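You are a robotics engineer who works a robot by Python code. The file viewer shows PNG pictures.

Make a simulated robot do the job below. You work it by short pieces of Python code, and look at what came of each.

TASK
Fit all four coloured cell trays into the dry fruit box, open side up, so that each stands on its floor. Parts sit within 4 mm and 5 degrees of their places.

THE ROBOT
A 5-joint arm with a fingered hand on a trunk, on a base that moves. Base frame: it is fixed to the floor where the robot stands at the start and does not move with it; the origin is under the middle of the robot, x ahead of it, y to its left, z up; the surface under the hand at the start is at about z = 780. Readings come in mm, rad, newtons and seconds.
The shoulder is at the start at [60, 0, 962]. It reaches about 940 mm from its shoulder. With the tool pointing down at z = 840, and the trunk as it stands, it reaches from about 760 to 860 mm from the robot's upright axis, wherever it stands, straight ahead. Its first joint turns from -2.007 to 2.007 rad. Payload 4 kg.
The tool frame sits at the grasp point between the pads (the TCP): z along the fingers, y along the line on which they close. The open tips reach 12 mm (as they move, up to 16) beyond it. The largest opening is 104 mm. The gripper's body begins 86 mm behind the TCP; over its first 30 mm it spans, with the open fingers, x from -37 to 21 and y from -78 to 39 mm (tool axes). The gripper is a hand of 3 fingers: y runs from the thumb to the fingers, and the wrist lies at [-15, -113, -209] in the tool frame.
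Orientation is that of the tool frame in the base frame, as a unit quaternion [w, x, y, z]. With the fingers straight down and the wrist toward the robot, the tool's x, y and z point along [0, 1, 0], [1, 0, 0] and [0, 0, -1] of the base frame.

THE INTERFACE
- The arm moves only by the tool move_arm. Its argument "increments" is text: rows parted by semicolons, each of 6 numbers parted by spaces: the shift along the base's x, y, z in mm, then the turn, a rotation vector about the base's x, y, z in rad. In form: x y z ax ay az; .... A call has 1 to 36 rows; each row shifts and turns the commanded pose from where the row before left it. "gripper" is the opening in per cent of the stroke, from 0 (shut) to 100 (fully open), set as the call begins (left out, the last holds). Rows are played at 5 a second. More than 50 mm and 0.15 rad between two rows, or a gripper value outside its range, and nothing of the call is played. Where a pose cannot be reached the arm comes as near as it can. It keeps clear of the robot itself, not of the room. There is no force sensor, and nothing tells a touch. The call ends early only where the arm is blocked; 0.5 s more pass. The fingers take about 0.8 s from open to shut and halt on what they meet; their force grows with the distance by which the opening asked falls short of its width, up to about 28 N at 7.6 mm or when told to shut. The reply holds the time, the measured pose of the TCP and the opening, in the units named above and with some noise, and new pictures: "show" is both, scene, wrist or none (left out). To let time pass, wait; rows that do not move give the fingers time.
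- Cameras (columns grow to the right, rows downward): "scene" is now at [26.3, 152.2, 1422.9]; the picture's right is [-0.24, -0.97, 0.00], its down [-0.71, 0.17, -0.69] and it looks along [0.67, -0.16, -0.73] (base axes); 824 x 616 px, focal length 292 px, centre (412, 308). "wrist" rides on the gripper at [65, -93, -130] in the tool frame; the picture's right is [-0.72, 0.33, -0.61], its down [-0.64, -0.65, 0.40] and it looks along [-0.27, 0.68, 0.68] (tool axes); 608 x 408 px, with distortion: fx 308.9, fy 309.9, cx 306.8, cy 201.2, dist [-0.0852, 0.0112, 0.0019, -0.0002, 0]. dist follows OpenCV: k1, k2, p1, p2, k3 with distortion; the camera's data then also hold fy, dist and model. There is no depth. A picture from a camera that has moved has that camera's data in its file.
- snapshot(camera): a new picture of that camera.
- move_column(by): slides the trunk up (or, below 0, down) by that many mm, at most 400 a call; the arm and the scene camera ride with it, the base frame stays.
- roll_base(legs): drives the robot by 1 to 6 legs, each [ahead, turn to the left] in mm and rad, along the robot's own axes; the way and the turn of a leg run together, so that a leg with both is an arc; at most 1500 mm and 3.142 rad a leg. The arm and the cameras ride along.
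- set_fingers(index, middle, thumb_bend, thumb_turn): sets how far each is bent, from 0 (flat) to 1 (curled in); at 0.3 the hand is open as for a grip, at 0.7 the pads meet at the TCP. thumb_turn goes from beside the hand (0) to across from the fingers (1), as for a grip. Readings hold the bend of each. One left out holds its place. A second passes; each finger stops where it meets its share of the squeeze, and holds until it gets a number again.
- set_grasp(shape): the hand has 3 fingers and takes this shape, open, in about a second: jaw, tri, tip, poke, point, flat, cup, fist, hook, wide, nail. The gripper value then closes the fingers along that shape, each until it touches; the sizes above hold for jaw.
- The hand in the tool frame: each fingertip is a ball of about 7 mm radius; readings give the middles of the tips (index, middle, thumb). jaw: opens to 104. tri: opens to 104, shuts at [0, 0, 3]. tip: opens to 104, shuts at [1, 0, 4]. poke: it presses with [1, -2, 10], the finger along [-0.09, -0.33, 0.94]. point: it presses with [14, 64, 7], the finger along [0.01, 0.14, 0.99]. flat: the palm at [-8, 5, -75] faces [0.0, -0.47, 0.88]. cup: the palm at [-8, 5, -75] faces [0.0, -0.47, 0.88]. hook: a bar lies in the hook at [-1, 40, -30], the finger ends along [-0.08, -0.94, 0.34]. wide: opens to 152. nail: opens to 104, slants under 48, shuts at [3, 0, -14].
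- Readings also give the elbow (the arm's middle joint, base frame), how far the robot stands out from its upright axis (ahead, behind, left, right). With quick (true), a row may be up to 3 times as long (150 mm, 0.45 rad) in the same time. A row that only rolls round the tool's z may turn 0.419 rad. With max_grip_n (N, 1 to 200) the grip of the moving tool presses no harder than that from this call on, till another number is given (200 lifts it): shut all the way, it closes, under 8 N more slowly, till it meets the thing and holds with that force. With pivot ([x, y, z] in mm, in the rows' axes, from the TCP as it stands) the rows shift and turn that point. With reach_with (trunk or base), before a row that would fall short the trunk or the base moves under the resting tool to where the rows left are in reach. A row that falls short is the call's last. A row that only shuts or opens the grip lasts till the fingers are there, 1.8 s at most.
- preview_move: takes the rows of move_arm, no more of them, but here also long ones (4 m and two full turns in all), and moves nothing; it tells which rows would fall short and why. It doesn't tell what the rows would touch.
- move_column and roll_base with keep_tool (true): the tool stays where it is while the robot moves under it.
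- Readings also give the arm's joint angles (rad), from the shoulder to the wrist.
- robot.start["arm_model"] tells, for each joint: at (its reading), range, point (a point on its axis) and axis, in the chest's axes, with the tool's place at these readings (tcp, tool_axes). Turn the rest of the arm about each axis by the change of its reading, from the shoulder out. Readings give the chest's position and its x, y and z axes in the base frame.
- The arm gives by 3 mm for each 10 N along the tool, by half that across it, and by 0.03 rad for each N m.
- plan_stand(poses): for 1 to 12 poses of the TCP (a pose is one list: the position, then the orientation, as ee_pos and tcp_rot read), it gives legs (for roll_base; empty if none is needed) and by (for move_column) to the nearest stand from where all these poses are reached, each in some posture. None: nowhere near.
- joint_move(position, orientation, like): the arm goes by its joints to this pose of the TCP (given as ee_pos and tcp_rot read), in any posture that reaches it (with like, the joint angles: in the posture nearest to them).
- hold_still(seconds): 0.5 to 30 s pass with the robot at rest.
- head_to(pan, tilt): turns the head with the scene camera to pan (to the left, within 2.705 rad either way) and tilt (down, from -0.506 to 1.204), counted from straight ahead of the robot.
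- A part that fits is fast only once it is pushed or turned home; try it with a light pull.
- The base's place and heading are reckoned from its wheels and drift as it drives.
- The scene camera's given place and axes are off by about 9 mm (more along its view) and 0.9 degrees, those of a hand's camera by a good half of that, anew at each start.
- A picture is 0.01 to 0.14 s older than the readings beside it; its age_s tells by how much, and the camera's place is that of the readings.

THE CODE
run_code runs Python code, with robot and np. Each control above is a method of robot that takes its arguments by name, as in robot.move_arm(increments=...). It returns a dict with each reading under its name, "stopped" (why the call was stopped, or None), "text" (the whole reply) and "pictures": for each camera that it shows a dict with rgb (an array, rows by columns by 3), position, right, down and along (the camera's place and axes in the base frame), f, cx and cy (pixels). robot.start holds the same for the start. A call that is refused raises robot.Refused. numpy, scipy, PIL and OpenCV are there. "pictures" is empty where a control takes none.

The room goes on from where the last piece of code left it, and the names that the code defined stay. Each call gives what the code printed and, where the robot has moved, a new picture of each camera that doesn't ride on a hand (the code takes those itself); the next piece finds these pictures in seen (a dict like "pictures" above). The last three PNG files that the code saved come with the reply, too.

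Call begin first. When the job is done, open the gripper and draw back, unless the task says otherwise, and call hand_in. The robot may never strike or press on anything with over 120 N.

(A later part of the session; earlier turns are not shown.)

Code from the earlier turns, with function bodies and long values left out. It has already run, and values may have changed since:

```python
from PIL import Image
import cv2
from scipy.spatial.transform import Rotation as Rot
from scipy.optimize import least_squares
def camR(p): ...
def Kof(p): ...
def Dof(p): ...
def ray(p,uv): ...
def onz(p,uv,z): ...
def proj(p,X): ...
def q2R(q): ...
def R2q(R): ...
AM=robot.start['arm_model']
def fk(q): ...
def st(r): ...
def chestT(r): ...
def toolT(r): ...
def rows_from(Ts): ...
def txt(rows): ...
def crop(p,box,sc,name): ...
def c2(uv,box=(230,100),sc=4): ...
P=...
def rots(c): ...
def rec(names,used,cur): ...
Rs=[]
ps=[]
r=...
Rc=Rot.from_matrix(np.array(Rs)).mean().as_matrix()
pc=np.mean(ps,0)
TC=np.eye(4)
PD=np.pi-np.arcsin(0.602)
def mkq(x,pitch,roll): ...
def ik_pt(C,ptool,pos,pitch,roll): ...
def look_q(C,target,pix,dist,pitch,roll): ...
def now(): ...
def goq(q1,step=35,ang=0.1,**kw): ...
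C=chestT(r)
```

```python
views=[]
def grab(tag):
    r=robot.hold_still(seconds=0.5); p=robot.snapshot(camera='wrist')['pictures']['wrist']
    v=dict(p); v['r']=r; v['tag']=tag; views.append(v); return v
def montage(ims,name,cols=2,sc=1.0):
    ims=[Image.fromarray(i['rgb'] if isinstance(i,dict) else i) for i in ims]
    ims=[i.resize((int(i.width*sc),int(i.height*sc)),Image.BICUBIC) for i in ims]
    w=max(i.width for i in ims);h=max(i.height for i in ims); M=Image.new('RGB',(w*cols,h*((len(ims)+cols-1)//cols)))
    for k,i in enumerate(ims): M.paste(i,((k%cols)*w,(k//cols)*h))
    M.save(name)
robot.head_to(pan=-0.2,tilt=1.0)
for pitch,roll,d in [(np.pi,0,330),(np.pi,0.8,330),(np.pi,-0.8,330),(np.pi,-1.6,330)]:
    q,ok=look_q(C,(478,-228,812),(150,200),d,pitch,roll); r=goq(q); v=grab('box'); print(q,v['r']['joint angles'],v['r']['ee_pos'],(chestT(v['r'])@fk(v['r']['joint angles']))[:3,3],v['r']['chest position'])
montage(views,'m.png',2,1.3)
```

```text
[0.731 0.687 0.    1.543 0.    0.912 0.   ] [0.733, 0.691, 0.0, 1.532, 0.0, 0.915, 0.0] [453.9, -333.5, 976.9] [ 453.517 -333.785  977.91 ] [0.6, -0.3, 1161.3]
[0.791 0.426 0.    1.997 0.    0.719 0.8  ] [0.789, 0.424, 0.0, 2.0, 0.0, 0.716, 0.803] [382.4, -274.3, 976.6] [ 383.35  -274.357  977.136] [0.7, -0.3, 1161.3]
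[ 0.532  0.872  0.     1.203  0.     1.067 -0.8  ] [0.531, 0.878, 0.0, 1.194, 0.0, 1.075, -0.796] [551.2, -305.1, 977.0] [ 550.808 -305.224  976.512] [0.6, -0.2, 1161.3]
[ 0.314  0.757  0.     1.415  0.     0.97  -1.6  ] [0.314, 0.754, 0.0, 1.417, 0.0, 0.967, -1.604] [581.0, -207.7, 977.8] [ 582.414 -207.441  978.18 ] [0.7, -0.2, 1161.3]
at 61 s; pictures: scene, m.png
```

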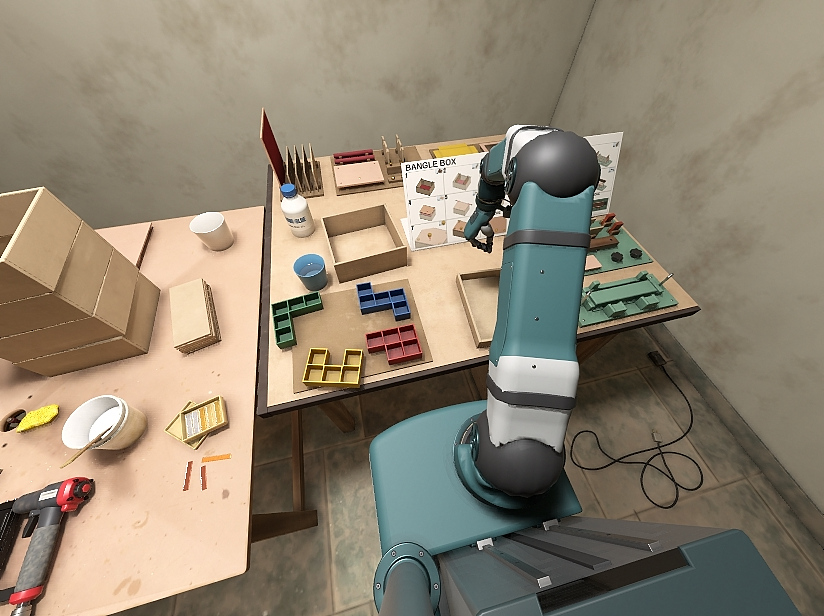

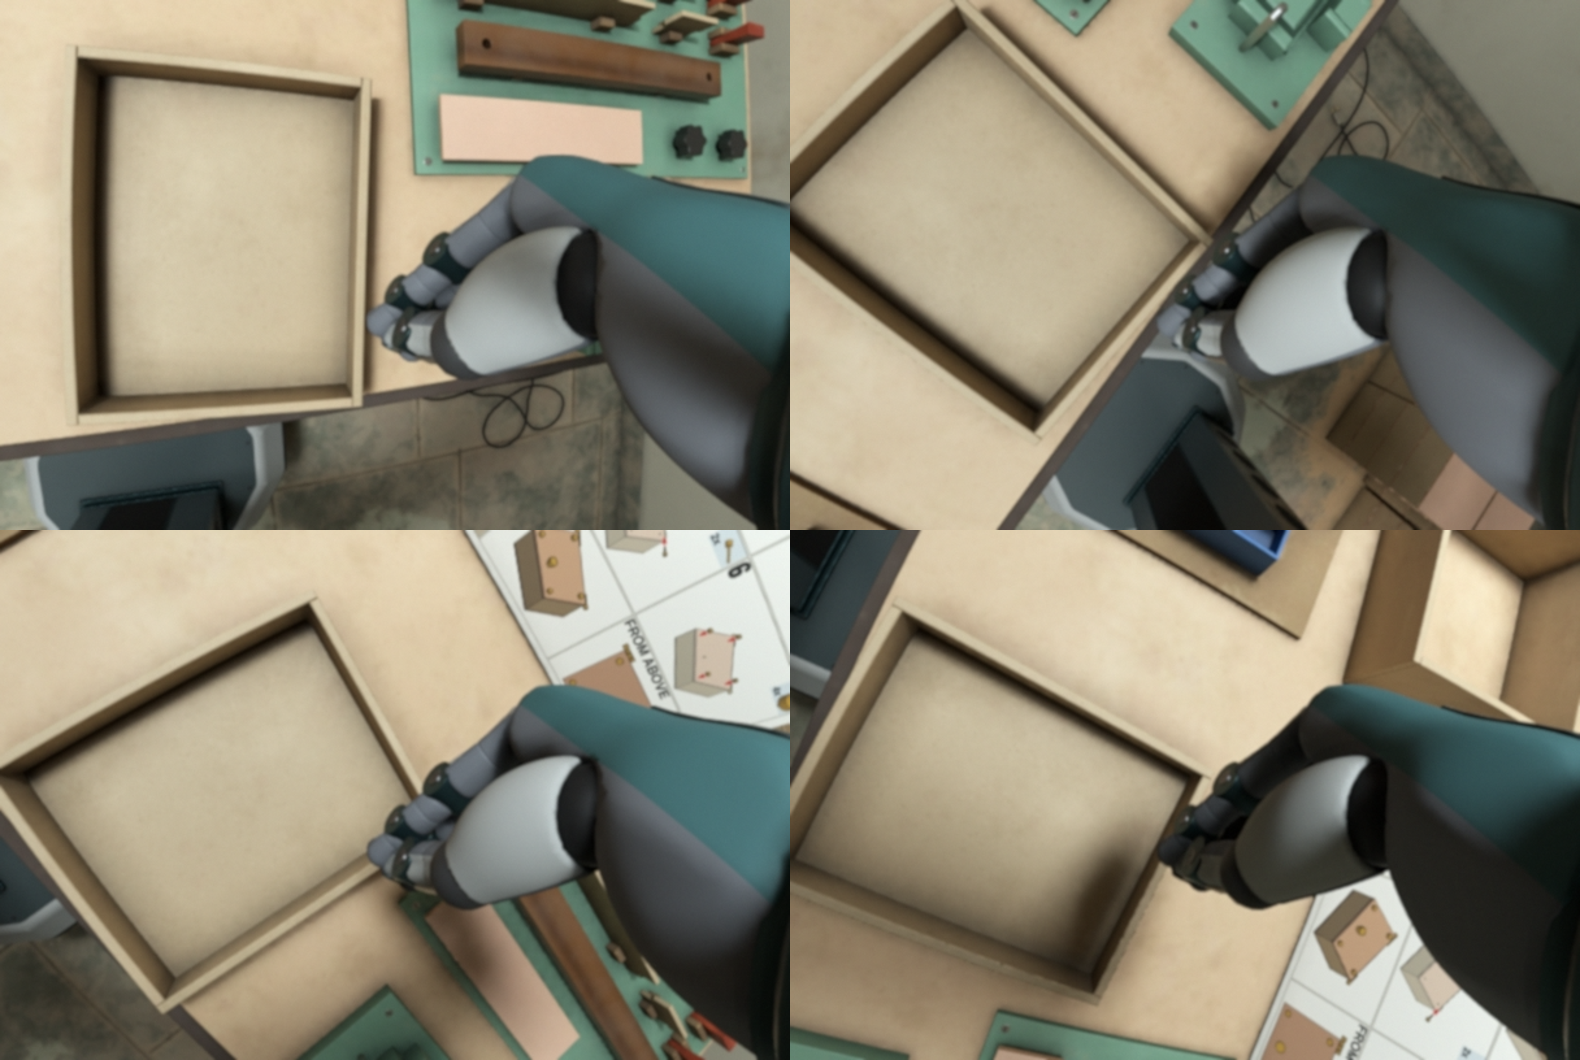

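```python
plan=[]
for n,t in [('red',(405,135,812)),('blue',(575,145,812)),('green',(560,430,812)),('yellow',(370,315,812))]:
    for pitch,roll in [(np.pi,-1.2),(np.pi-0.25,0),(np.pi,1.2)] if n in('red','green') else [(np.pi,1.2),(np.pi-0.25,0),(np.pi,-1.2)]:
        q,ok=look_q(C,t,(160,200),290,pitch,roll); T=C@fk(q); print(n,q,ok,T[:3,3],(T@TC)[:3,3]); 
        if ok: plan.append((n,q))
k0=len(views)
for n,q in plan:
    r=goq(q); grab(n)
montage(views[k0:k0+6],'m.png',3,1); montage(views[k0+6:],'m2.png',3,1)
```

```text
red [-0.462  0.617  0.     1.806  0.     0.719 -1.2  ] True [485.92  180.631 938.914] [ 420.819  178.178 1098.341]
red [-0.101  0.298  0.     2.345  0.     0.249  0.   ] True [419.051  51.213 944.362] [ 376.621  112.243 1099.719]
red [-0.088  0.223  0.     2.505  0.     0.414  1.2  ] True [345.857  63.287 938.873] [ 405.719   88.877 1098.317]
blue [-0.078  0.552  0.     1.926  0.     0.663  1.2  ] True [515.189  73.844 938.873] [ 575.288   98.872 1098.317]
blue [-0.087  0.644  0.     1.731  0.     0.518  0.   ] True [587.902  61.028 944.361] [ 546.313  122.634 1099.719]
blue [-0.336  1.074  0.     0.934  0.     1.134 -1.2  ] True [661.018 180.099 938.911] [ 596.131  185.847 1098.34 ]
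green [-0.767  1.445  0.     0.215  0.     1.482 -1.2  ] False [562.722 445.508 937.592] [ 501.353  423.602 1097.013]
green [-0.559  0.987  0.     1.082  0.     0.823  0.   ] True [609.637 361.06  944.366] [ 544.572  397.031 1099.716]
green [-0.552  0.847  0.     1.372  0.     0.923  1.2  ] True [539.203 339.393 938.867] [ 581.254  389.07  1098.319]
yellow [-0.556  0.365  0.     2.264  0.     0.513  1.2  ] True [349.555 224.313 938.867] [ 391.412  274.153 1098.319]
yellow [-0.567  0.444  0.     2.093  0.     0.354  0.   ] True [420.164 246.443 944.366] [ 354.825  281.913 1099.716]
yellow [-0.868  0.783  0.     1.492  0.     0.866 -1.2  ] True [426.286 388.892 938.922] [ 367.434  360.908 1098.341]
at 106 s; pictures: scene, m.png, m2.png
```

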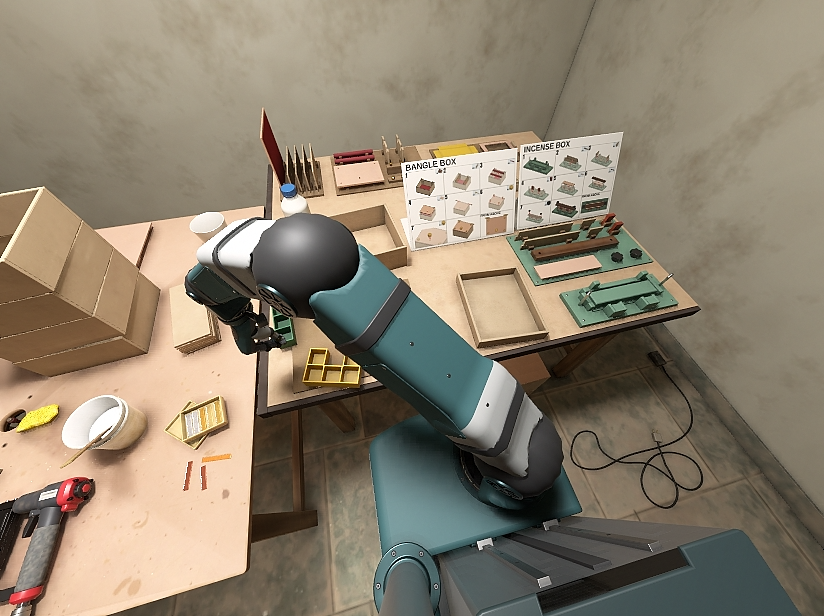

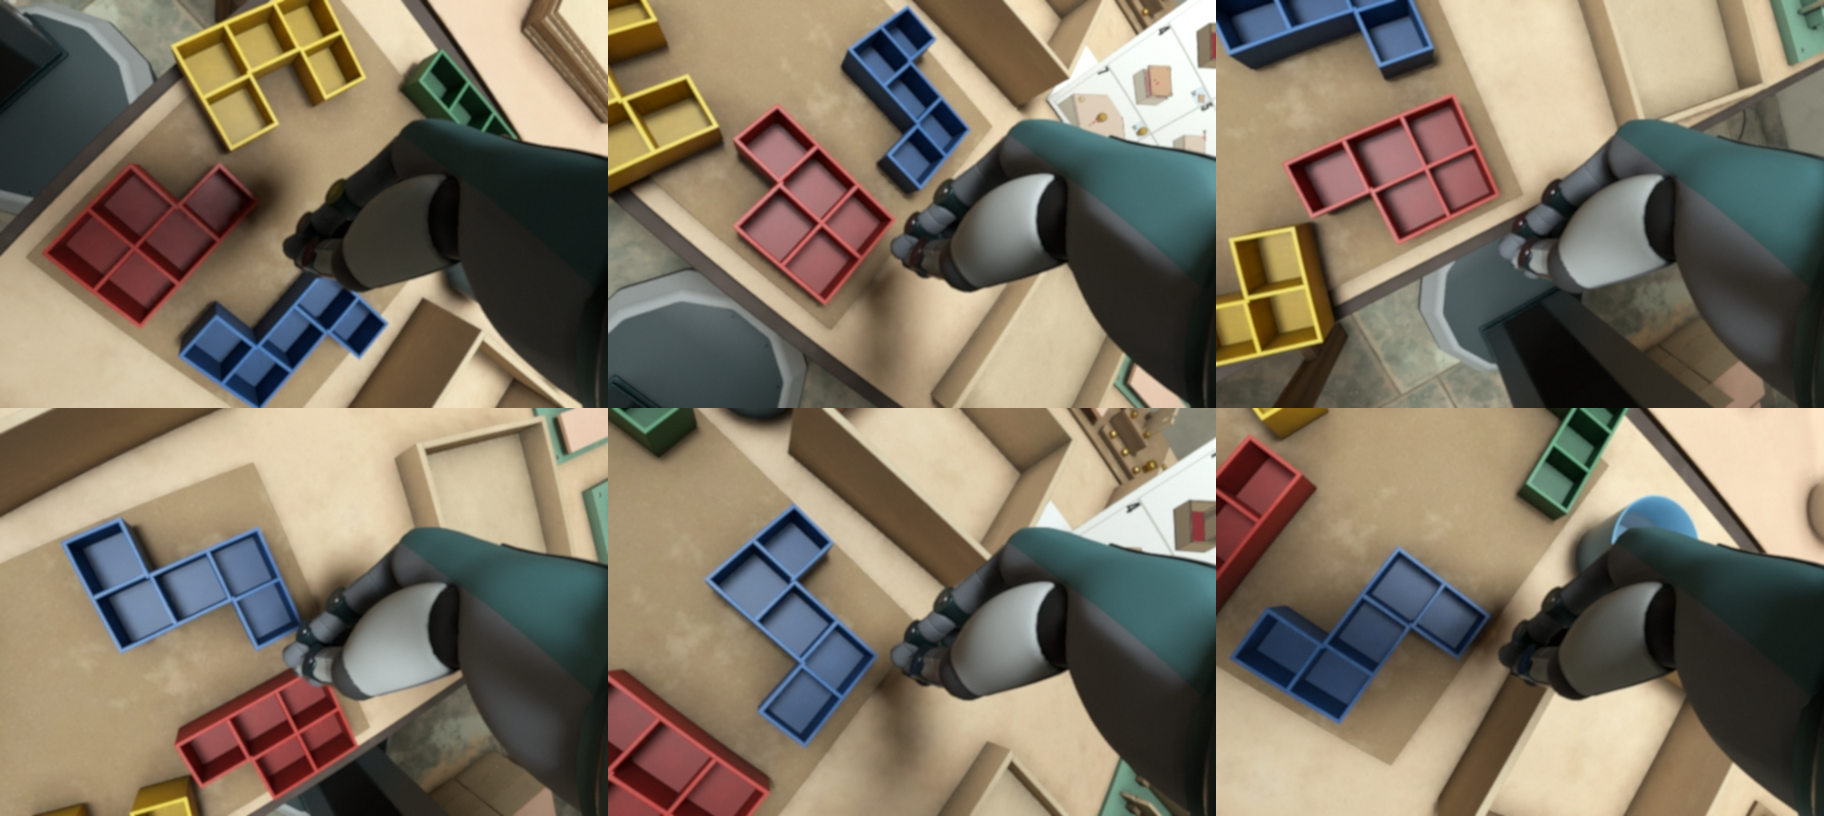

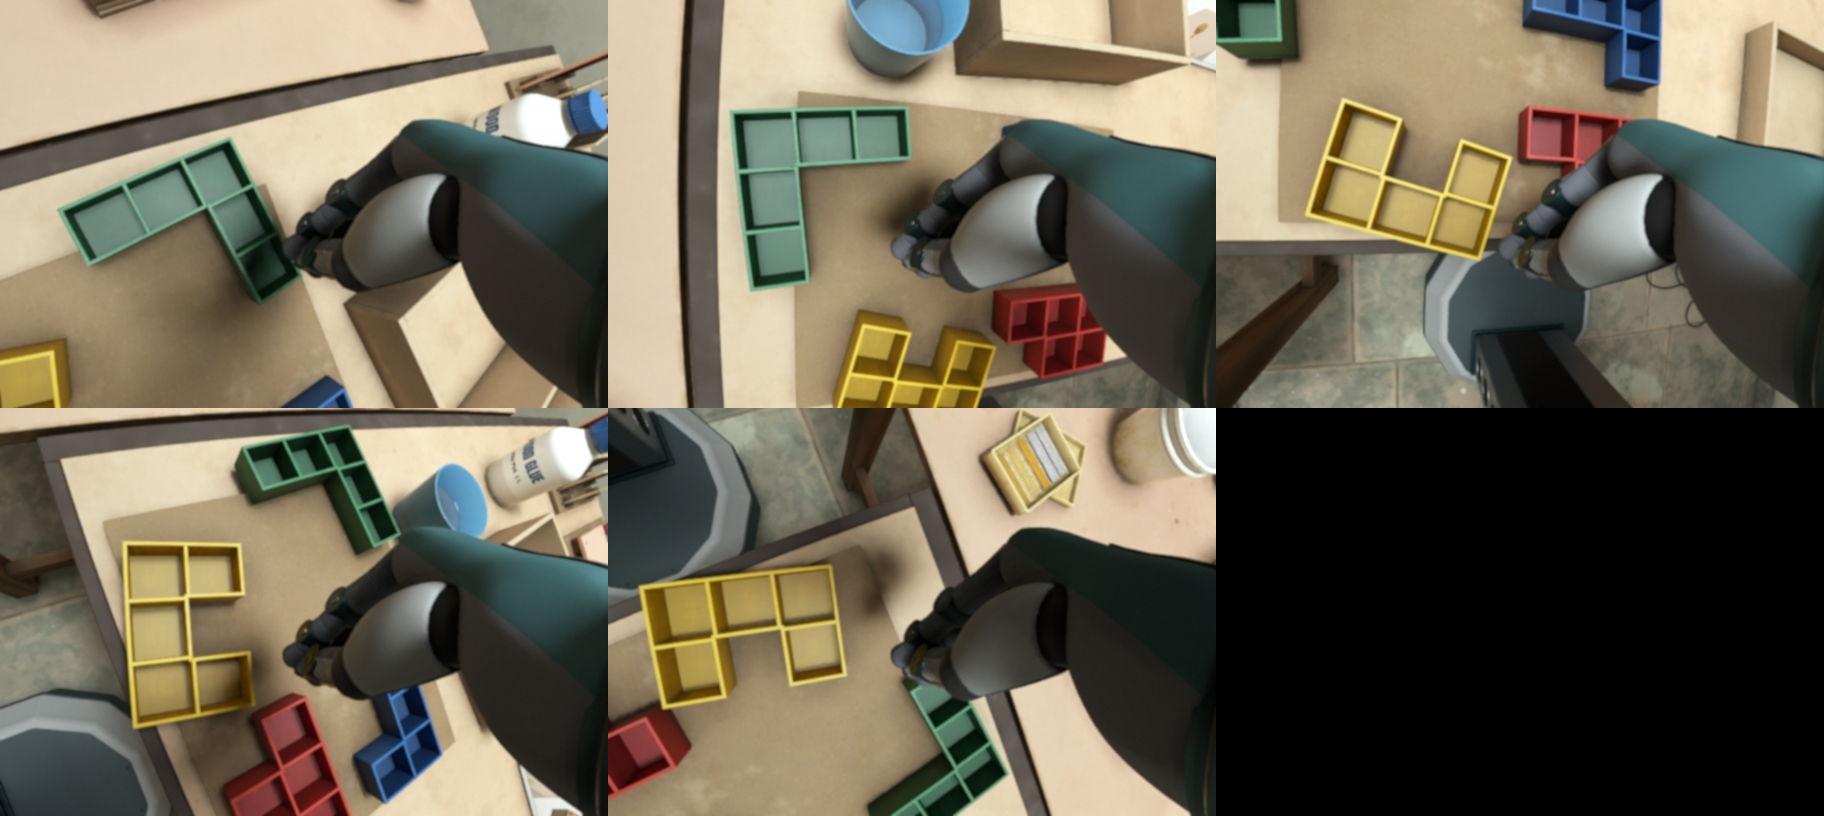

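```python
crop(views[5],(100,80,310,320),5,'a.png'); crop(views[0],(30,10,310,340),4,'b.png')
import pickle
pickle.dump(views,open('views.pkl','wb'))
```

```text
at 106 s; pictures: a.png, b.png
```

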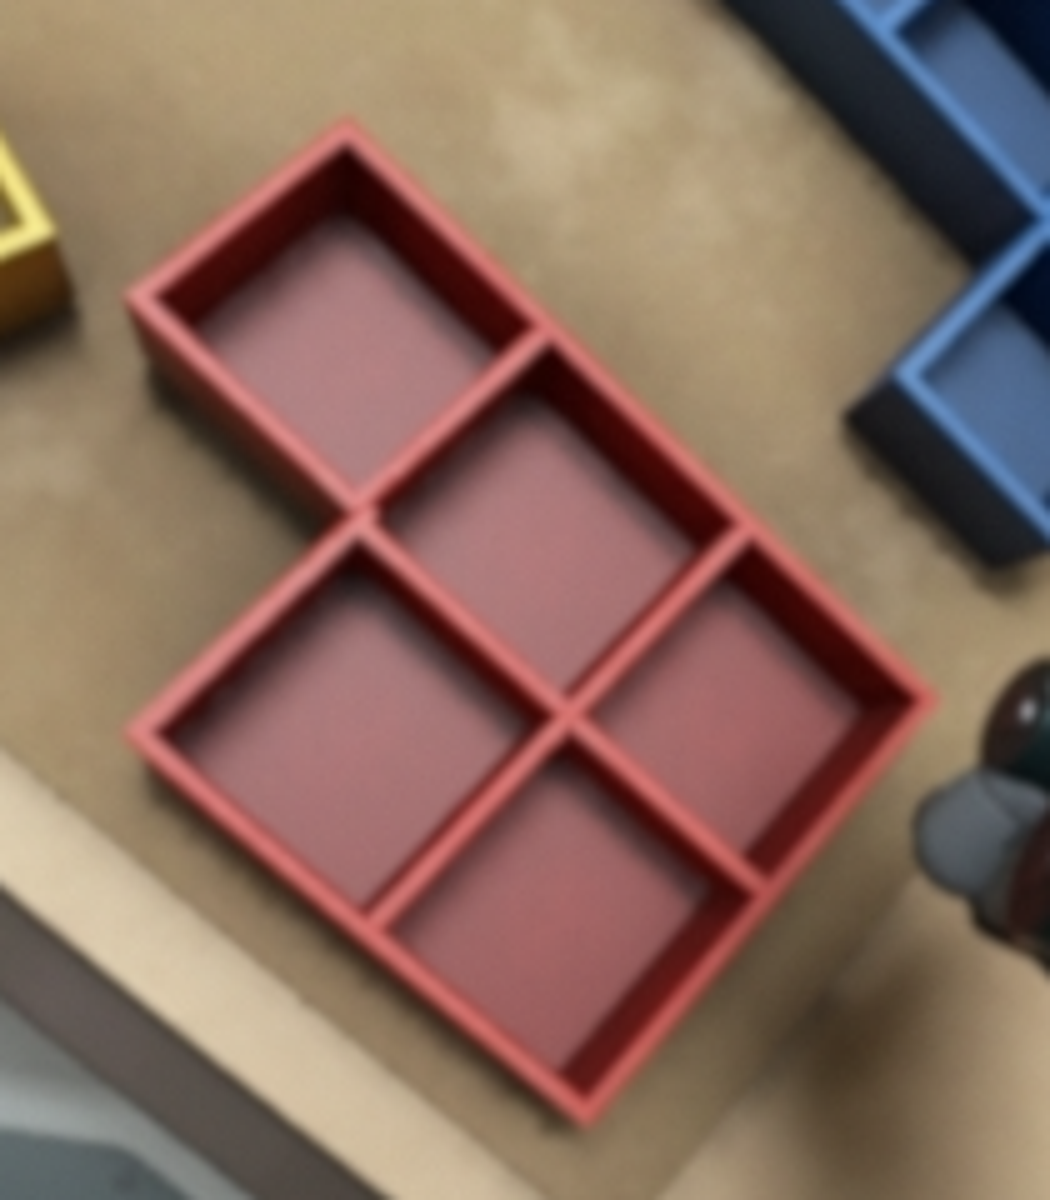

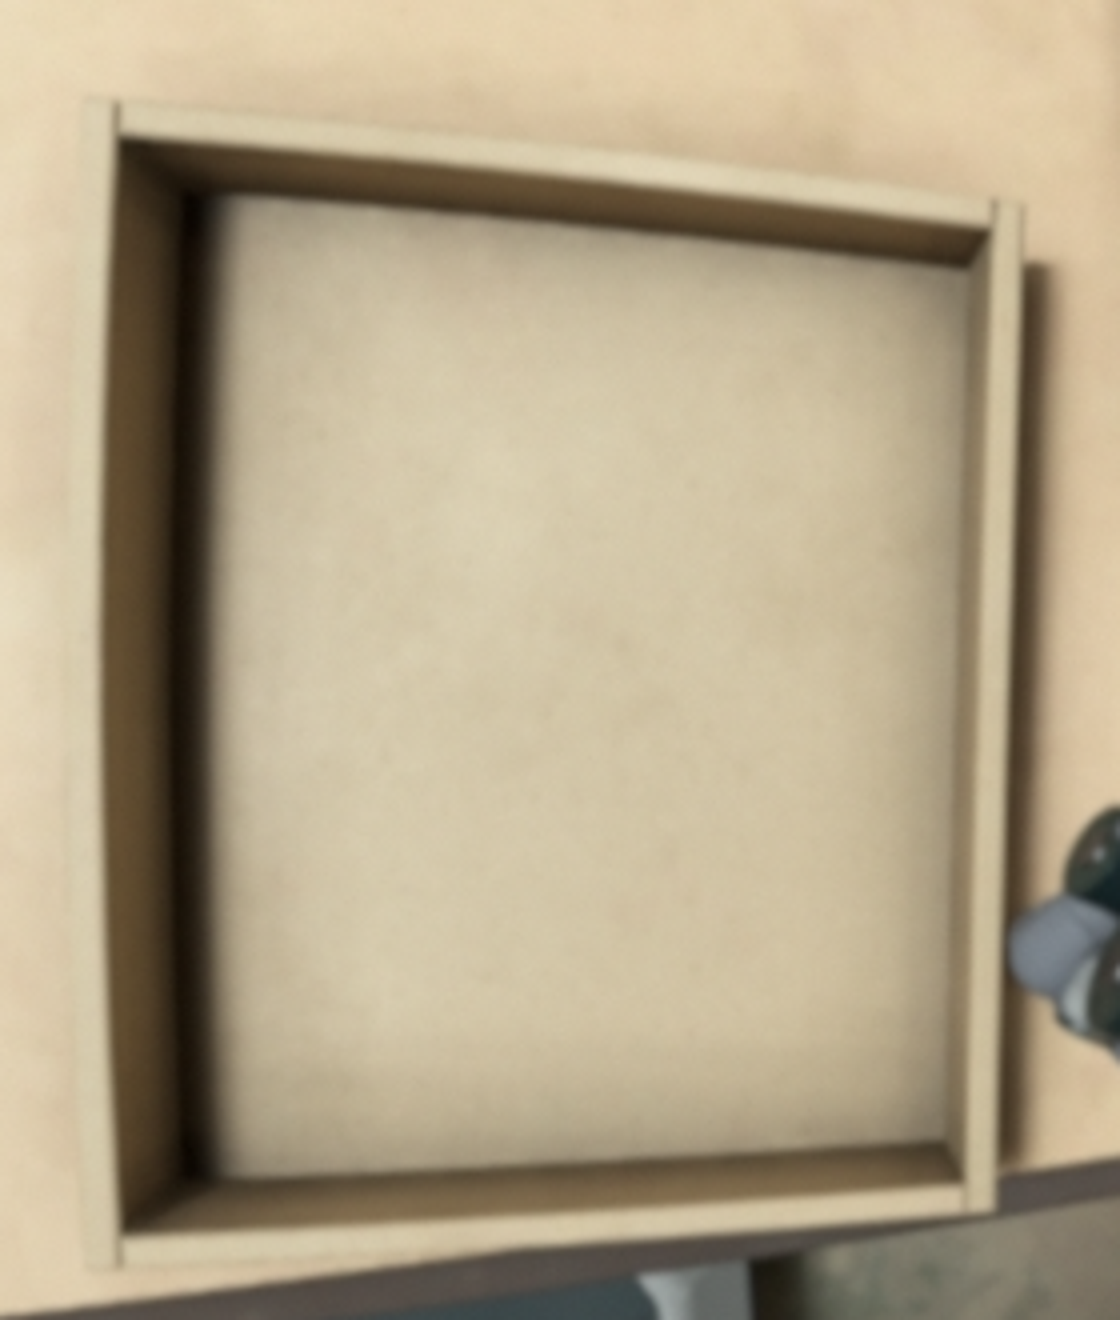

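```python
from scipy.ndimage import map_coordinates, gaussian_filter1d, gaussian_filter
G=dict(p=52.5,ins=2.0,w=3.0,L=265.,Wd=213.)
def walls(name):
    c=set(P[name]); out=[]
    for (i,j) in c:
        for d in [(1,0),(0,1),(-1,0),(0,-1)]:
            nb=(i+d[0],j+d[1])
            if nb in c and (d[0]<0 or d[1]<0): continue
            out.append((np.array([i+d[0]/2,j+d[1]/2]),np.array(d,float),nb not in c))
    return out
WL={n:walls(n) for n in P}
def pose4(x,y,z,th):
    T=np.eye(4);T[:3,:3]=Rot.from_rotvec([0,0,th]).as_matrix();T[:3,3]=[x,y,z];return T
def d6(v):
    T=np.eye(4);T[:3,:3]=Rot.from_rotvec(v[3:6]).as_matrix();T[:3,3]=v[:3];return T
def camT(p):
    T=np.eye(4);T[:3,:3]=camR(p);T[:3,3]=p['position'];return T
def prj(p,Tc,X):
    c=(np.atleast_2d(X)-Tc[:3,3])@Tc[:3,:3]; x=c[:,0]/c[:,2]; y=c[:,1]/c[:,2]
    k1,k2,p1,p2,k3=Dof(p); r2=x*x+y*y; f=1+k1*r2+k2*r2*r2
    xd=x*f+2*p1*x*y+p2*(r2+2*x*x); yd=y*f+p1*(r2+2*y*y)+2*p2*x*y
    uv=np.c_[p['f']*xd+p['cx'],p.get('fy',p['f'])*yd+p['cy']]
    uv[(c[:,2]<10)|(r2>3.5)]=-999
    return uv
def app(T,X): return np.atleast_2d(X)@T[:3,:3].T+T[:3,3]
def feats(name,g):
    # returns local points (N,3), outward normals (N,3), kind
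    pts=[];ns=[]
    if name=='box':
        for d,h,l in [((1,0),g['L']/2,g['Wd']/2),((-1,0),g['L']/2,g['Wd']/2),((0,1),g['Wd']/2,g['L']/2),((0,-1),g['Wd']/2,g['L']/2)]:
            d=np.array(d,float);t=np.array([-d[1],d[0]])
            for s in np.linspace(-.88,.88,10): pts.append(np.r_[d*h+t*l*s,0]); ns.append(np.r_[d,0])
    else:
        for m,d,outer in WL[name]:
            t=np.array([-d[1],d[0]])
            for s in (-.19,.19): pts.append(np.r_[(m+t*s)*g['p']-d*g['ins']*outer,0]); ns.append(np.r_[d,0])
    return np.array(pts),np.array(ns)
SIG={'red':(1,-.6,0),'blue':(-.4,0,1),'green':(-.6,1,0),'yellow':(.5,.5,-.3),'box':(.33,.33,.33)}
def huemask(name,c):
    R,Gc,B=c
    return {'red':R>1.3*Gc and R>1.3*B and abs(Gc-B)<.3*R,'blue':B>1.2*R and B>1.08*Gc,'green':Gc>1.13*R and Gc>1.03*B,'yellow':R>1.3*B and Gc>.8*R and R>120,'box':R>B*1.1 and R>90 and Gc>.8*R and R>=Gc*.98}[name]
HM=np.zeros((408,608),np.uint8)
cv2.fillPoly(HM,[np.array([(275,245),(300,205),(330,175),(385,145),(400,115),(608,140),(608,408),(480,408),(440,290),(350,298),(290,275)])],1)
def measure(p,Tc,name,T,g,rng=4,mask=None):
    pts,ns=feats(name,g); img=p['rgb'].astype(float); S=img@np.array(SIG[name]); H,W=S.shape; out=[]
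    for k,(x,n) in enumerate(zip(pts,ns)):
        t=np.array([-n[1],n[0],0]); uv=prj(p,Tc,app(T,[x,x+t*5,x-t*5,x+n]))
        if (uv<-900).any(): continue
        u0=uv[0]; tv=uv[1]-uv[2]; hl=np.linalg.norm(tv)/2; tv/=2*hl; nv=np.array([-tv[1],tv[0]]); sc=(uv[3]-u0)@nv
        if sc<0: nv=-nv; sc=-sc
        if not(8<u0[0]<W-8 and 8<u0[1]<H-8): continue
        if mask is not None and mask[int(u0[1]),int(u0[0])]: continue
        w=g['w']*sc if name!='box' else 0
        ts=np.arange(-(rng+w/2+3),rng+w/2+3.01,.25); al=np.linspace(-hl,hl,9)
        Q=u0+ts[:,None,None]*nv+al[None,:,None]*tv
        pr=map_coordinates(S,[Q[...,1],Q[...,0]],order=1,mode='nearest').mean(1); gr=gaussian_filter1d(pr,2,order=1)*4
        def pk(a,i):
            if 0<i<len(a)-1 and a[i-1]-2*a[i]+a[i+1]<0: return ts[i]+.25*np.clip(.5*(a[i-1]-a[i+1])/(a[i-1]-2*a[i]+a[i+1]),-1,1)
            return ts[i]
        if name=='box':
            if (Tc[:3,3]-app(T,x)[0])@(T[:3,:3]@n)>-15: continue
            a=np.where(np.abs(ts)<=rng,gr,-1e9); i=a.argmax()
            if gr[i]<8 or abs(ts[i])>rng-.3: continue
            t0=pk(gr,i); c=u0+nv*(t0+2.5); ww=0
        else:
            we=max(w,2.4); h=int(round(we/2/.25)); idx=np.where(np.abs(ts)<=rng)[0]
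            a=gr[idx-h];b=-gr[idx+h]; scx=np.minimum(a,b)*2+ (a+b)*.5; i=idx[scx.argmax()]
            lo=max(i-h-4,0); i1=lo+gr[lo:i-h+5].argmax(); i2=i+h-4+(-gr[i+h-4:i+h+5]).argmax()
            if min(gr[i1],-gr[i2])<3: continue
            e1,e2=pk(gr,i1),pk(-gr,i2); t0=(e1+e2)/2; ww=(e2-e1)/sc; c=u0+nv*t0
        col=img[int(np.clip(round(c[1]),0,H-1)),int(np.clip(round(c[0]),0,W-1))]
        if not huemask(name,col): continue
        out.append((k,*(u0+nv*t0),*nv,ww))
    return np.array(out).reshape(-1,6)
def resid(p,Tc,T,pts,m):
    uv=prj(p,Tc,app(T,pts[m[:,0].astype(int)])); return ((uv-m[:,1:3])*m[:,3:5]).sum(1)
def coarse(p,Tc,name,T,g,rng=14,mask=None):
    # image-space shift that best lays the model on the ridges
    S=p['rgb'].astype(float)@np.array(SIG[name]); pts,ns=feats(name,g)
    u=prj(p,Tc,app(T,pts)); n=prj(p,Tc,app(T,pts+ns))-u; ok=(u[:,0]>5)&(u[:,0]<S.shape[1]-5)&(u[:,1]>5)&(u[:,1]<S.shape[0]-5); u=u[ok];n=n[ok]
    if len(u)<8: return None
    n/=np.linalg.norm(n,axis=1)[:,None]; best=(-1e9,)
    f=lambda q:map_coordinates(S,[q[:,1],q[:,0]],order=1,mode='nearest')
    for dx in np.arange(-rng,rng+.1,1.):
        for dy in np.arange(-rng,rng+.1,1.):
            q=u+[dx,dy]
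            s=np.clip(f(q+n*2)-f(q-n*2),-30,60).sum() if name=='box' else np.clip(f(q)-np.maximum(f(q+n*3.5),f(q-n*3.5)),-10,40).sum()
            if s>best[0]: best=(s,dx,dy)
    return np.array(best[1:])
def draw(p,Tc,objs,g,sc=1,ms=None):
    im=cv2.resize(p['rgb'],None,fx=sc,fy=sc,interpolation=cv2.INTER_CUBIC)
    def line(T,a,b,col):
        uv=prj(p,Tc,app(T,np.linspace(a,b,8)))
        if (uv>-900).all(): cv2.polylines(im,[np.round(((uv+.5)*sc-.5)*16).astype(np.int32)],False,col,1,cv2.LINE_AA,4)
    for name,T in objs.items():
        if name=='box':
            c=[np.array([a*g['L']/2,b*g['Wd']/2,0]) for a,b in [(1,1),(1,-1),(-1,-1),(-1,1)]]
            for i in range(4): line(T,c[i],c[(i+1)%4],(0,255,255))
        else:
            for m,d,outer in WL[name]:
                t=np.array([-d[1],d[0]]); line(T,np.r_[(m+t*.45)*g['p']-d*g['ins']*outer,0],np.r_[(m-t*.45)*g['p']-d*g['ins']*outer,0],(255,255,255) if name!='yellow' else (0,0,255))
    return im
def init_pose(name,cell,corner,xy,th):
    l=(np.array(cell)+np.array(corner)*.5)*52.5; R=pose4(0,0,0,th)[:2,:2]; o=np.array(xy)-R@l; return [o[0],o[1],812,th]
O={'box':[482,-227,815,-.04],'green':init_pose('green',(2,2),(1,1),(623,502),.13),'yellow':init_pose('yellow',(0,0),(-1,-1),(299,246),-.22),'red':init_pose('red',(0,0),(-1,-1),(354,59),.02),'blue':init_pose('blue',(0,0),(-1,-1),(501,65),0)}
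montage([draw(v,camT(v),{n:pose4(*o) for n,o in O.items()},G) for v in [views[i] for i in (0,1,4,5,7,10,11,12,14)]],'m.png',3)
```

```text
at 106 s; pictures: m.png
```

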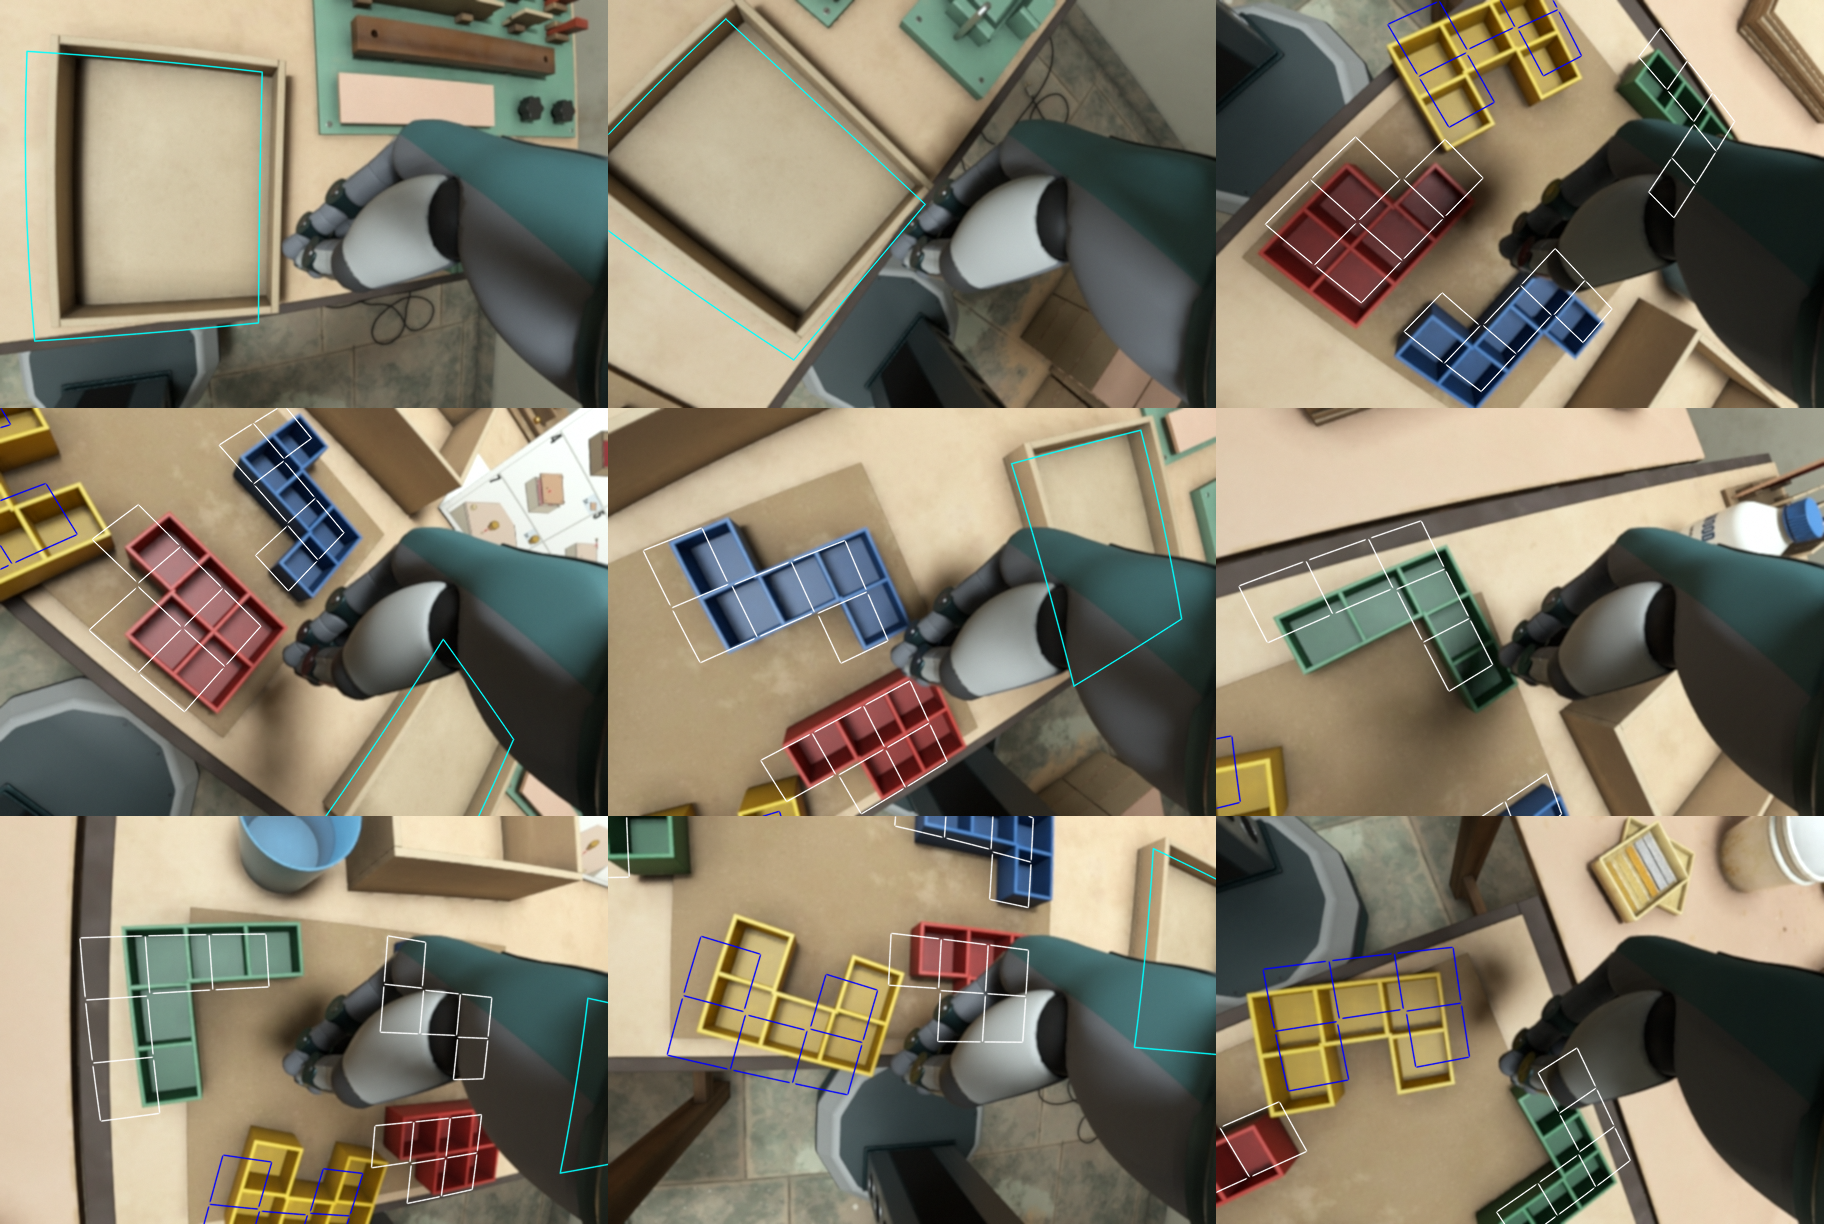

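```python
cl=[(0,'box',(1,1),(60,44.5)),(0,'box',(1,-1),(277.7,67.2)),(0,'box',(-1,-1),(271.2,305.5)),(0,'box',(-1,1),(60.5,318.2)),
(1,'box',(1,-1),(133,9)),(1,'box',(-1,-1),(318,185)),(1,'box',(-1,1),(191,328)),(2,'box',(1,1),(239,57)),(2,'box',(-1,-1),(129,361)),
(4,'red',(-.5,-.5),(44,254)),(4,'red',(1.5,-.5),(140,326)),(4,'red',(1.5,2.5),(258,201)),(4,'red',(-.5,1.5),(132,164)),(4,'yellow',(-.5,-.5),(172,47)),(4,'yellow',(1.5,-.5),(231,150)),(4,'blue',(-.5,-.5),(180,352)),(4,'blue',(2.5,2.5),(387,324)),
(5,'red',(1.5,2.5),(169.4,103.6)),(5,'red',(1.5,-.5),(287,220)),(5,'red',(-.5,-.5),(217,305)),(5,'red',(-.5,1.5),(125.6,227)),(5,'blue',(2.5,2.5),(300,7)),(5,'blue',(-.5,-.5),(311,191)),
(7,'blue',(2.5,2.5),(64,136)),(7,'blue',(.5,2.5),(121,243)),(7,'blue',(1.5,-.5),(261,121)),
(10,'green',(-.5,2.5),(58,209)),(10,'green',(2.5,2.5),(231,138)),(10,'green',(1.5,-.5),(260,303)),
(11,'green',(2.5,2.5),(122,109)),(11,'green',(2.5,-.5),(300,106)),(11,'green',(-.5,2.5),(143,291)),
(12,'yellow',(1.5,2.5),(127,99)),(12,'yellow',(-.5,2.5),(90,215)),(12,'yellow',(-.5,-.5),(265,260)),(12,'yellow',(1.5,-.5),(296,157)),
(13,'yellow',(-.5,2.5),(123,134)),(13,'yellow',(-.5,-.5),(134,319)),(14,'yellow',(-.5,-.5),(32,177)),(14,'yellow',(-.5,2.5),(225,156))]
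names=list(O)
def unpack(x):
    mount=x[:6]; g=dict(G); g['p'],g['ins'],g['L'],g['Wd']=x[6:10]; o={n:x[10+4*i:14+4*i] for i,n in enumerate(names)}; return mount,g,o
x0=np.r_[np.zeros(6),52.5,2,265,213,np.concatenate([O[n] for n in names])]
def f0(x):
    mo,g,o=unpack(x); res=[mo[:3]/5,mo[3:]/.01,[g['ins']-2]]
    for vi,n,l,uv in cl:
        X=[l[0]*g['L']/2,l[1]*g['Wd']/2,0] if n=='box' else [l[0]*g['p'],l[1]*g['p'],0]
        res.append(prj(views[vi],camT(views[vi])@d6(mo),app(pose4(*o[n]),X))[0]-uv)
    return np.concatenate(res)
s=least_squares(f0,x0,loss='soft_l1'); print(unpack(s.x),np.std(s.fun)); x=s.x
CT=[camT(v) for v in views]
dv=np.zeros((len(views),6))
for it in range(3):
    mo,g,o=unpack(x); M=[]
    for vi,v in enumerate(views):
        for n in names:
            m=measure(v,CT[vi]@d6(mo)@d6(dv[vi]),n,pose4(*o[n]),g,rng=[4,2.5,2][it],mask=HM)
            if len(m)>5: M.append((vi,n,m))
    def f1(z):
        mo,g,o=unpack(z[:30]); d=z[30:].reshape(-1,6); F={n:feats(n,g)[0] for n in names}; Tm=d6(mo); Tv=[CT[i]@Tm@d6(d[i]) for i in range(len(d))]; To={n:pose4(*o[n]) for n in names}
        res=[resid(views[vi],Tv[vi],To[n],F[n],m)/.4 for vi,n,m in M]
        return np.concatenate(res+[mo[:3]/5,mo[3:]/.01,(d[:,:3]/.5).ravel(),(d[:,3:]/.002).ravel()])
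    s=least_squares(f1,np.r_[x,dv.ravel()],loss='soft_l1',x_scale='jac',max_nfev=15); x=s.x[:30]; dv=s.x[30:].reshape(-1,6)
    print(it,len(s.fun),np.std(s.fun)*.4,np.median(np.abs(s.fun))*.4); print(unpack(x))
print(dv*[1,1,1,1000,1000,1000])
print('rim w',np.median(np.concatenate([m[:,5] for vi,n,m in M if n!='box' and views[vi]['tag']==n])))
mo,g,o=unpack(x)
montage([draw(views[i],CT[i]@d6(mo)@d6(dv[i]),{n:pose4(*a) for n,a in o.items()},g) for i in (0,1,4,5,7,10,11,12,14)],'m.png',3)
```

```text
(array([-2.05 ,  2.691, -2.88 ,  0.002, -0.001,  0.001]), {'p': np.float64(49.43758463127265), 'ins': np.float64(2.0000000000000004), 'w': 3.0, 'L': np.float64(260.36678506147837), 'Wd': np.float64(208.58378350460586)}, {'box': array([ 491.623, -245.153,  806.875,   -0.051]), 'green': array([526.184, 327.473, 824.69 ,   0.147]), 'yellow': array([347.879, 248.295, 822.358,  -0.242]), 'red': array([393.07 ,  66.346, 820.41 ,   0.034]), 'blue': array([530.271,  72.274, 823.615,   0.014])}) 1.1677291967031294
0 915 0.13171034822170832 0.06811500319168437
(array([-1.149,  3.018, -1.633,  0.001, -0.002,  0.006]), {'p': np.float64(49.953928968237385), 'ins': np.float64(2.0072487197870377), 'w': 3.0, 'L': np.float64(257.7104994438955), 'Wd': np.float64(206.5690810919464)}, {'box': array([ 492.208, -245.265,  811.672,   -0.056]), 'green': array([524.947, 327.014, 823.444,   0.142]), 'yellow': array([347.394, 247.977, 823.61 ,  -0.246]), 'red': array([391.903,  66.607, 823.444,   0.028]), 'blue': array([531.713,  70.423, 823.739,   0.027])})
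1 930 0.129305464223391 0.0648861100490619
(array([-0.739,  3.106, -2.701,  0.   , -0.003,  0.007]), {'p': np.float64(49.9590512274873), 'ins': np.float64(2.012622977796664), 'w': 3.0, 'L': np.float64(253.46837427344758), 'Wd': np.float64(203.18898064645848)}, {'box': array([ 492.375, -245.332,  818.336,   -0.057]), 'green': array([524.819, 326.913, 824.544,   0.141]), 'yellow': array([347.207, 247.999, 824.81 ,  -0.247]), 'red': array([391.569,  66.601, 824.601,   0.027]), 'blue': array([531.458,  70.302, 824.722,   0.026])})
2 944 0.13045005930105277 0.06462311658658705
(array([-0.861,  3.153, -2.623,  0.   , -0.003,  0.007]), {'p': np.float64(49.959307682418014), 'ins': np.float64(2.0125906248671113), 'w': 3.0, 'L': np.float64(251.4264522848553), 'Wd': np.float64(201.55861915407954)}, {'box': array([ 492.503, -245.317,  820.831,   -0.057]), 'green': array([524.773, 326.903, 824.418,   0.141]), 'yellow': array([347.124, 248.073, 824.682,  -0.247]), 'red': array([391.387,  66.651, 824.464,   0.026]), 'blue': array([531.291,  70.277, 824.559,   0.026])})
[[-0.043  0.073  0.181 -0.669  0.116 -0.419]
 [-0.458 -0.246  0.188  1.344 -0.495 -0.1  ]
 [ 0.534  0.028 -0.309 -0.375  0.655  0.222]
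 [ 0.061 -0.134 -0.158  0.521  0.02  -0.46 ]
 [ 0.013 -0.601 -0.58   0.548 -0.771  1.062]
 [-0.154  0.293 -0.441 -1.332 -0.48   0.301]
 [-0.477  0.345 -0.186  0.672 -0.132 -1.74 ]
 [ 0.072 -0.631  0.935  2.318  1.44   1.002]
 [-0.424  0.079  0.779 -0.257 -0.05  -0.3  ]
 [-0.056  0.31   0.555 -1.734  0.581  0.681]
 [ 0.04  -0.1   -0.301  0.072 -0.416  0.303]
 [ 0.369  0.144  0.595  2.184 -0.851  0.815]
 [-0.012  0.306 -0.707 -1.477 -0.536  0.633]
 [ 0.455 -0.16   0.405 -1.72   1.453 -0.829]
 [ 0.074  0.025 -0.458  0.328 -0.232 -1.289]]
rim w 3.4391083409559946
at 106 s; pictures: m.png
```

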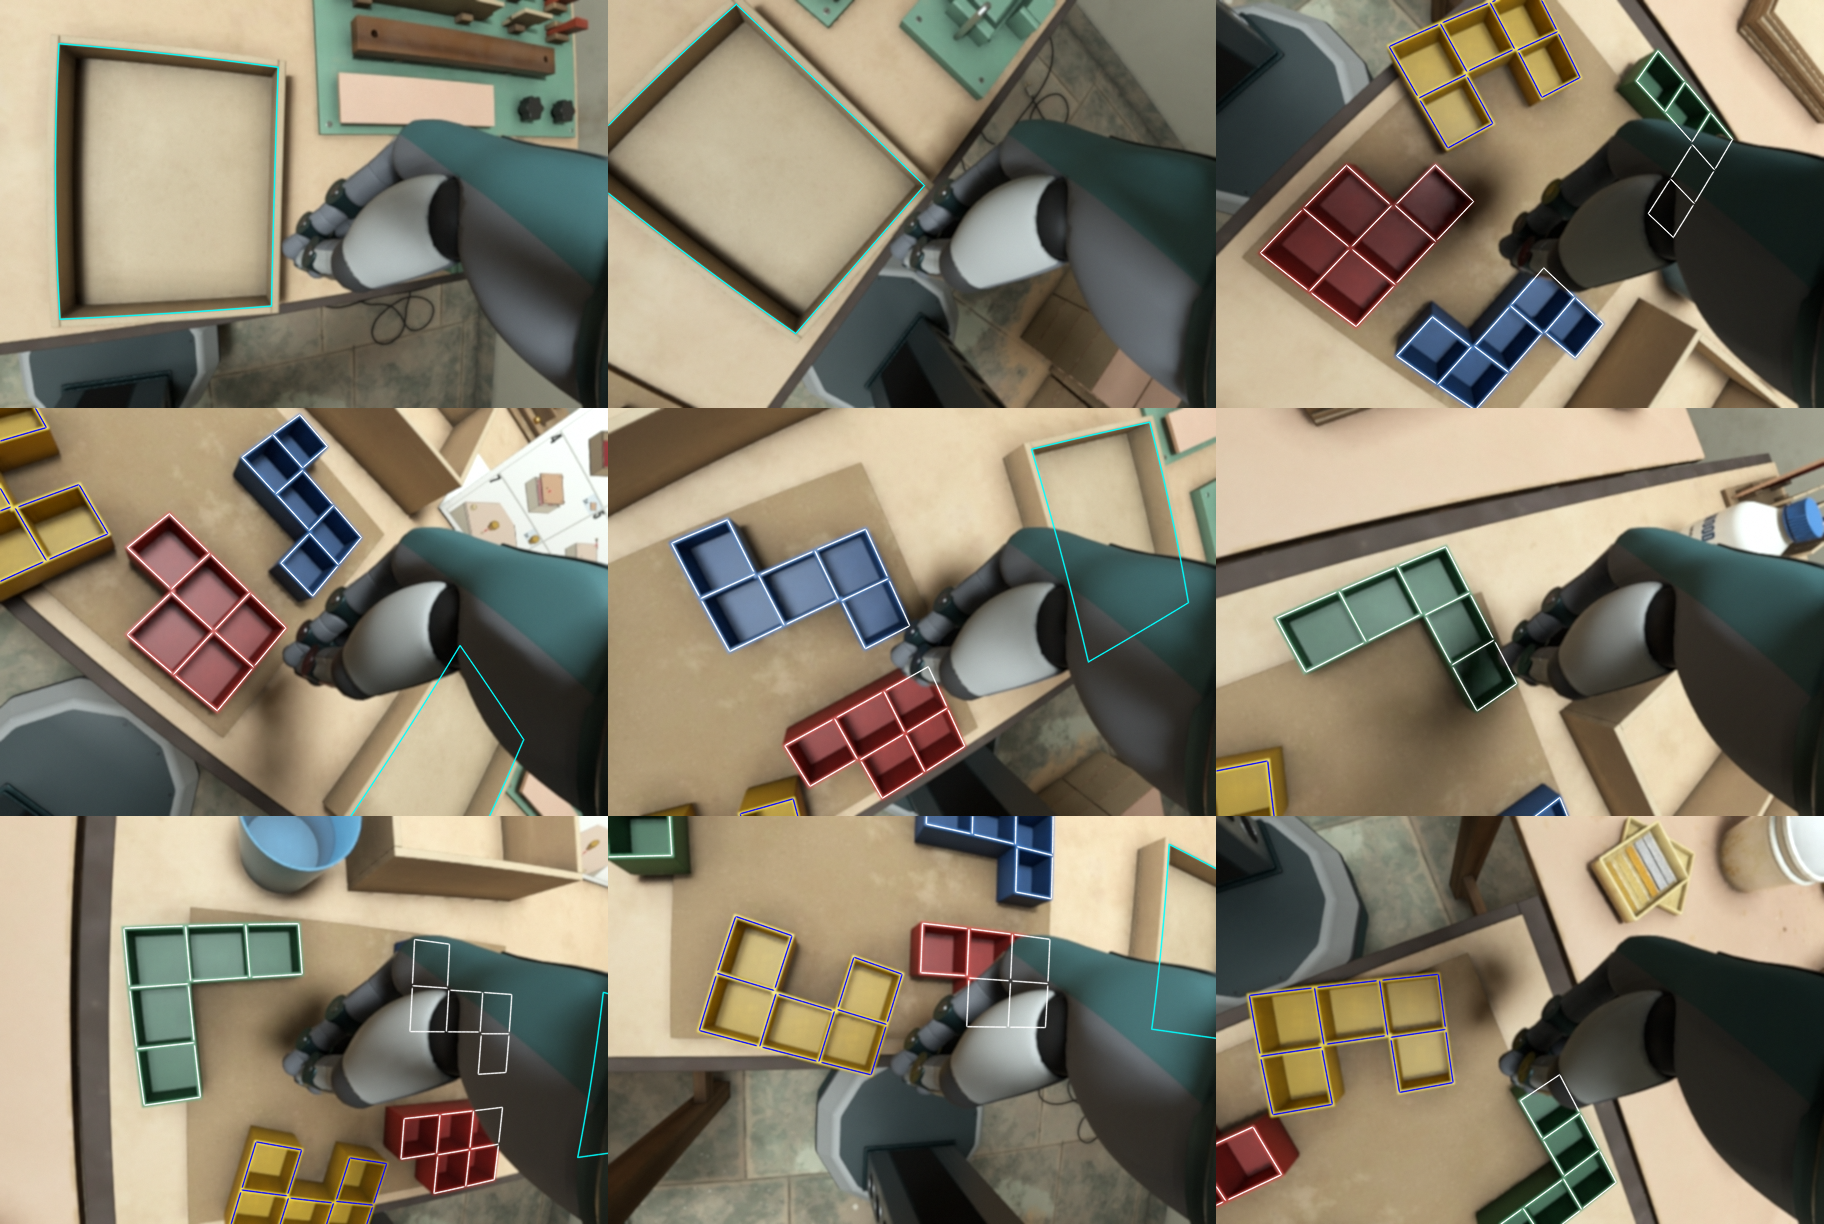

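```python
MO=mo.copy(); G=dict(p=50.,ins=2.0,w=3.2,L=251.5,Wd=201.5)
def tri(obs):
    f=lambda X:np.concatenate([prj(views[i],CT[i]@d6(MO)@d6(dv[i]),X)[0]-uv for i,uv in obs])
    s=least_squares(f,[450,0,790]); return s.x,np.abs(s.fun).max()
print(tri([(4,(27,258)),(5,(224,328)),(6,(306,192))]))
print(tri([(7,(254,55)),(5,(383,125)),(9,(175,356))]))
def zfit(vi,T,xy,uv):
    s=least_squares(lambda z:prj(views[vi],CT[vi]@d6(MO)@d6(dv[vi]),app(T,[xy[0],xy[1],z[0]]))[0]-uv,[-30]); return s.x,s.fun
Tb=pose4(*o['box'])
print('box floor',zfit(0,Tb,(125.7,-100.7),(271.9,76.1)),zfit(0,Tb,(-125.7,-100.7),(266.4,294.9)))
# draw candidate bottoms
def drawz(vi,n,zs,box,sc,name):
    v=views[vi]; Tc=CT[vi]@d6(MO)@d6(dv[vi]); im=cv2.resize(v['rgb'],None,fx=sc,fy=sc,interpolation=cv2.INTER_CUBIC); T=pose4(*o[n])
    for z,col in zip(zs,[(255,0,0),(0,255,0),(0,128,255),(255,255,255)]):
        if n=='box': pts=[[a*(125.7+k),b*(100.7+k),z] for a in(-1,1) for b in (-1,1) for k in (0,)]
        else: pts=[np.r_[(m+np.array([-d[1],d[0]])*s_)*50-d*.5,z] for m,d,ou in WL[n] if ou for s_ in (-.3,0,.3)]
        for u in prj(v,Tc,app(T,pts)): cv2.circle(im,tuple(np.round((u+.5)*sc-.5).astype(int)),2,col,-1)
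    Image.fromarray(im).crop([b*sc for b in box]).save(name)
drawz(13,'green',(-28,-32,-36,-40),(220,10,410,160),7,'a.png')
drawz(9,'red',(-28,-32,-36,-40),(0,10,120,190),7,'b.png')
crop(views[7],(380,0,580,150),7,'c.png')
```

```text
(array([354.951,  10.952, 785.862]), np.float64(0.3756799297942166))
(array([671.961,  19.264, 785.073]), np.float64(1.274641898740981))
box floor (array([-30.796]), array([0.141, 0.083])) (array([-31.732]), array([-0.436,  0.206]))
at 106 s; pictures: a.png, b.png, c.png
```

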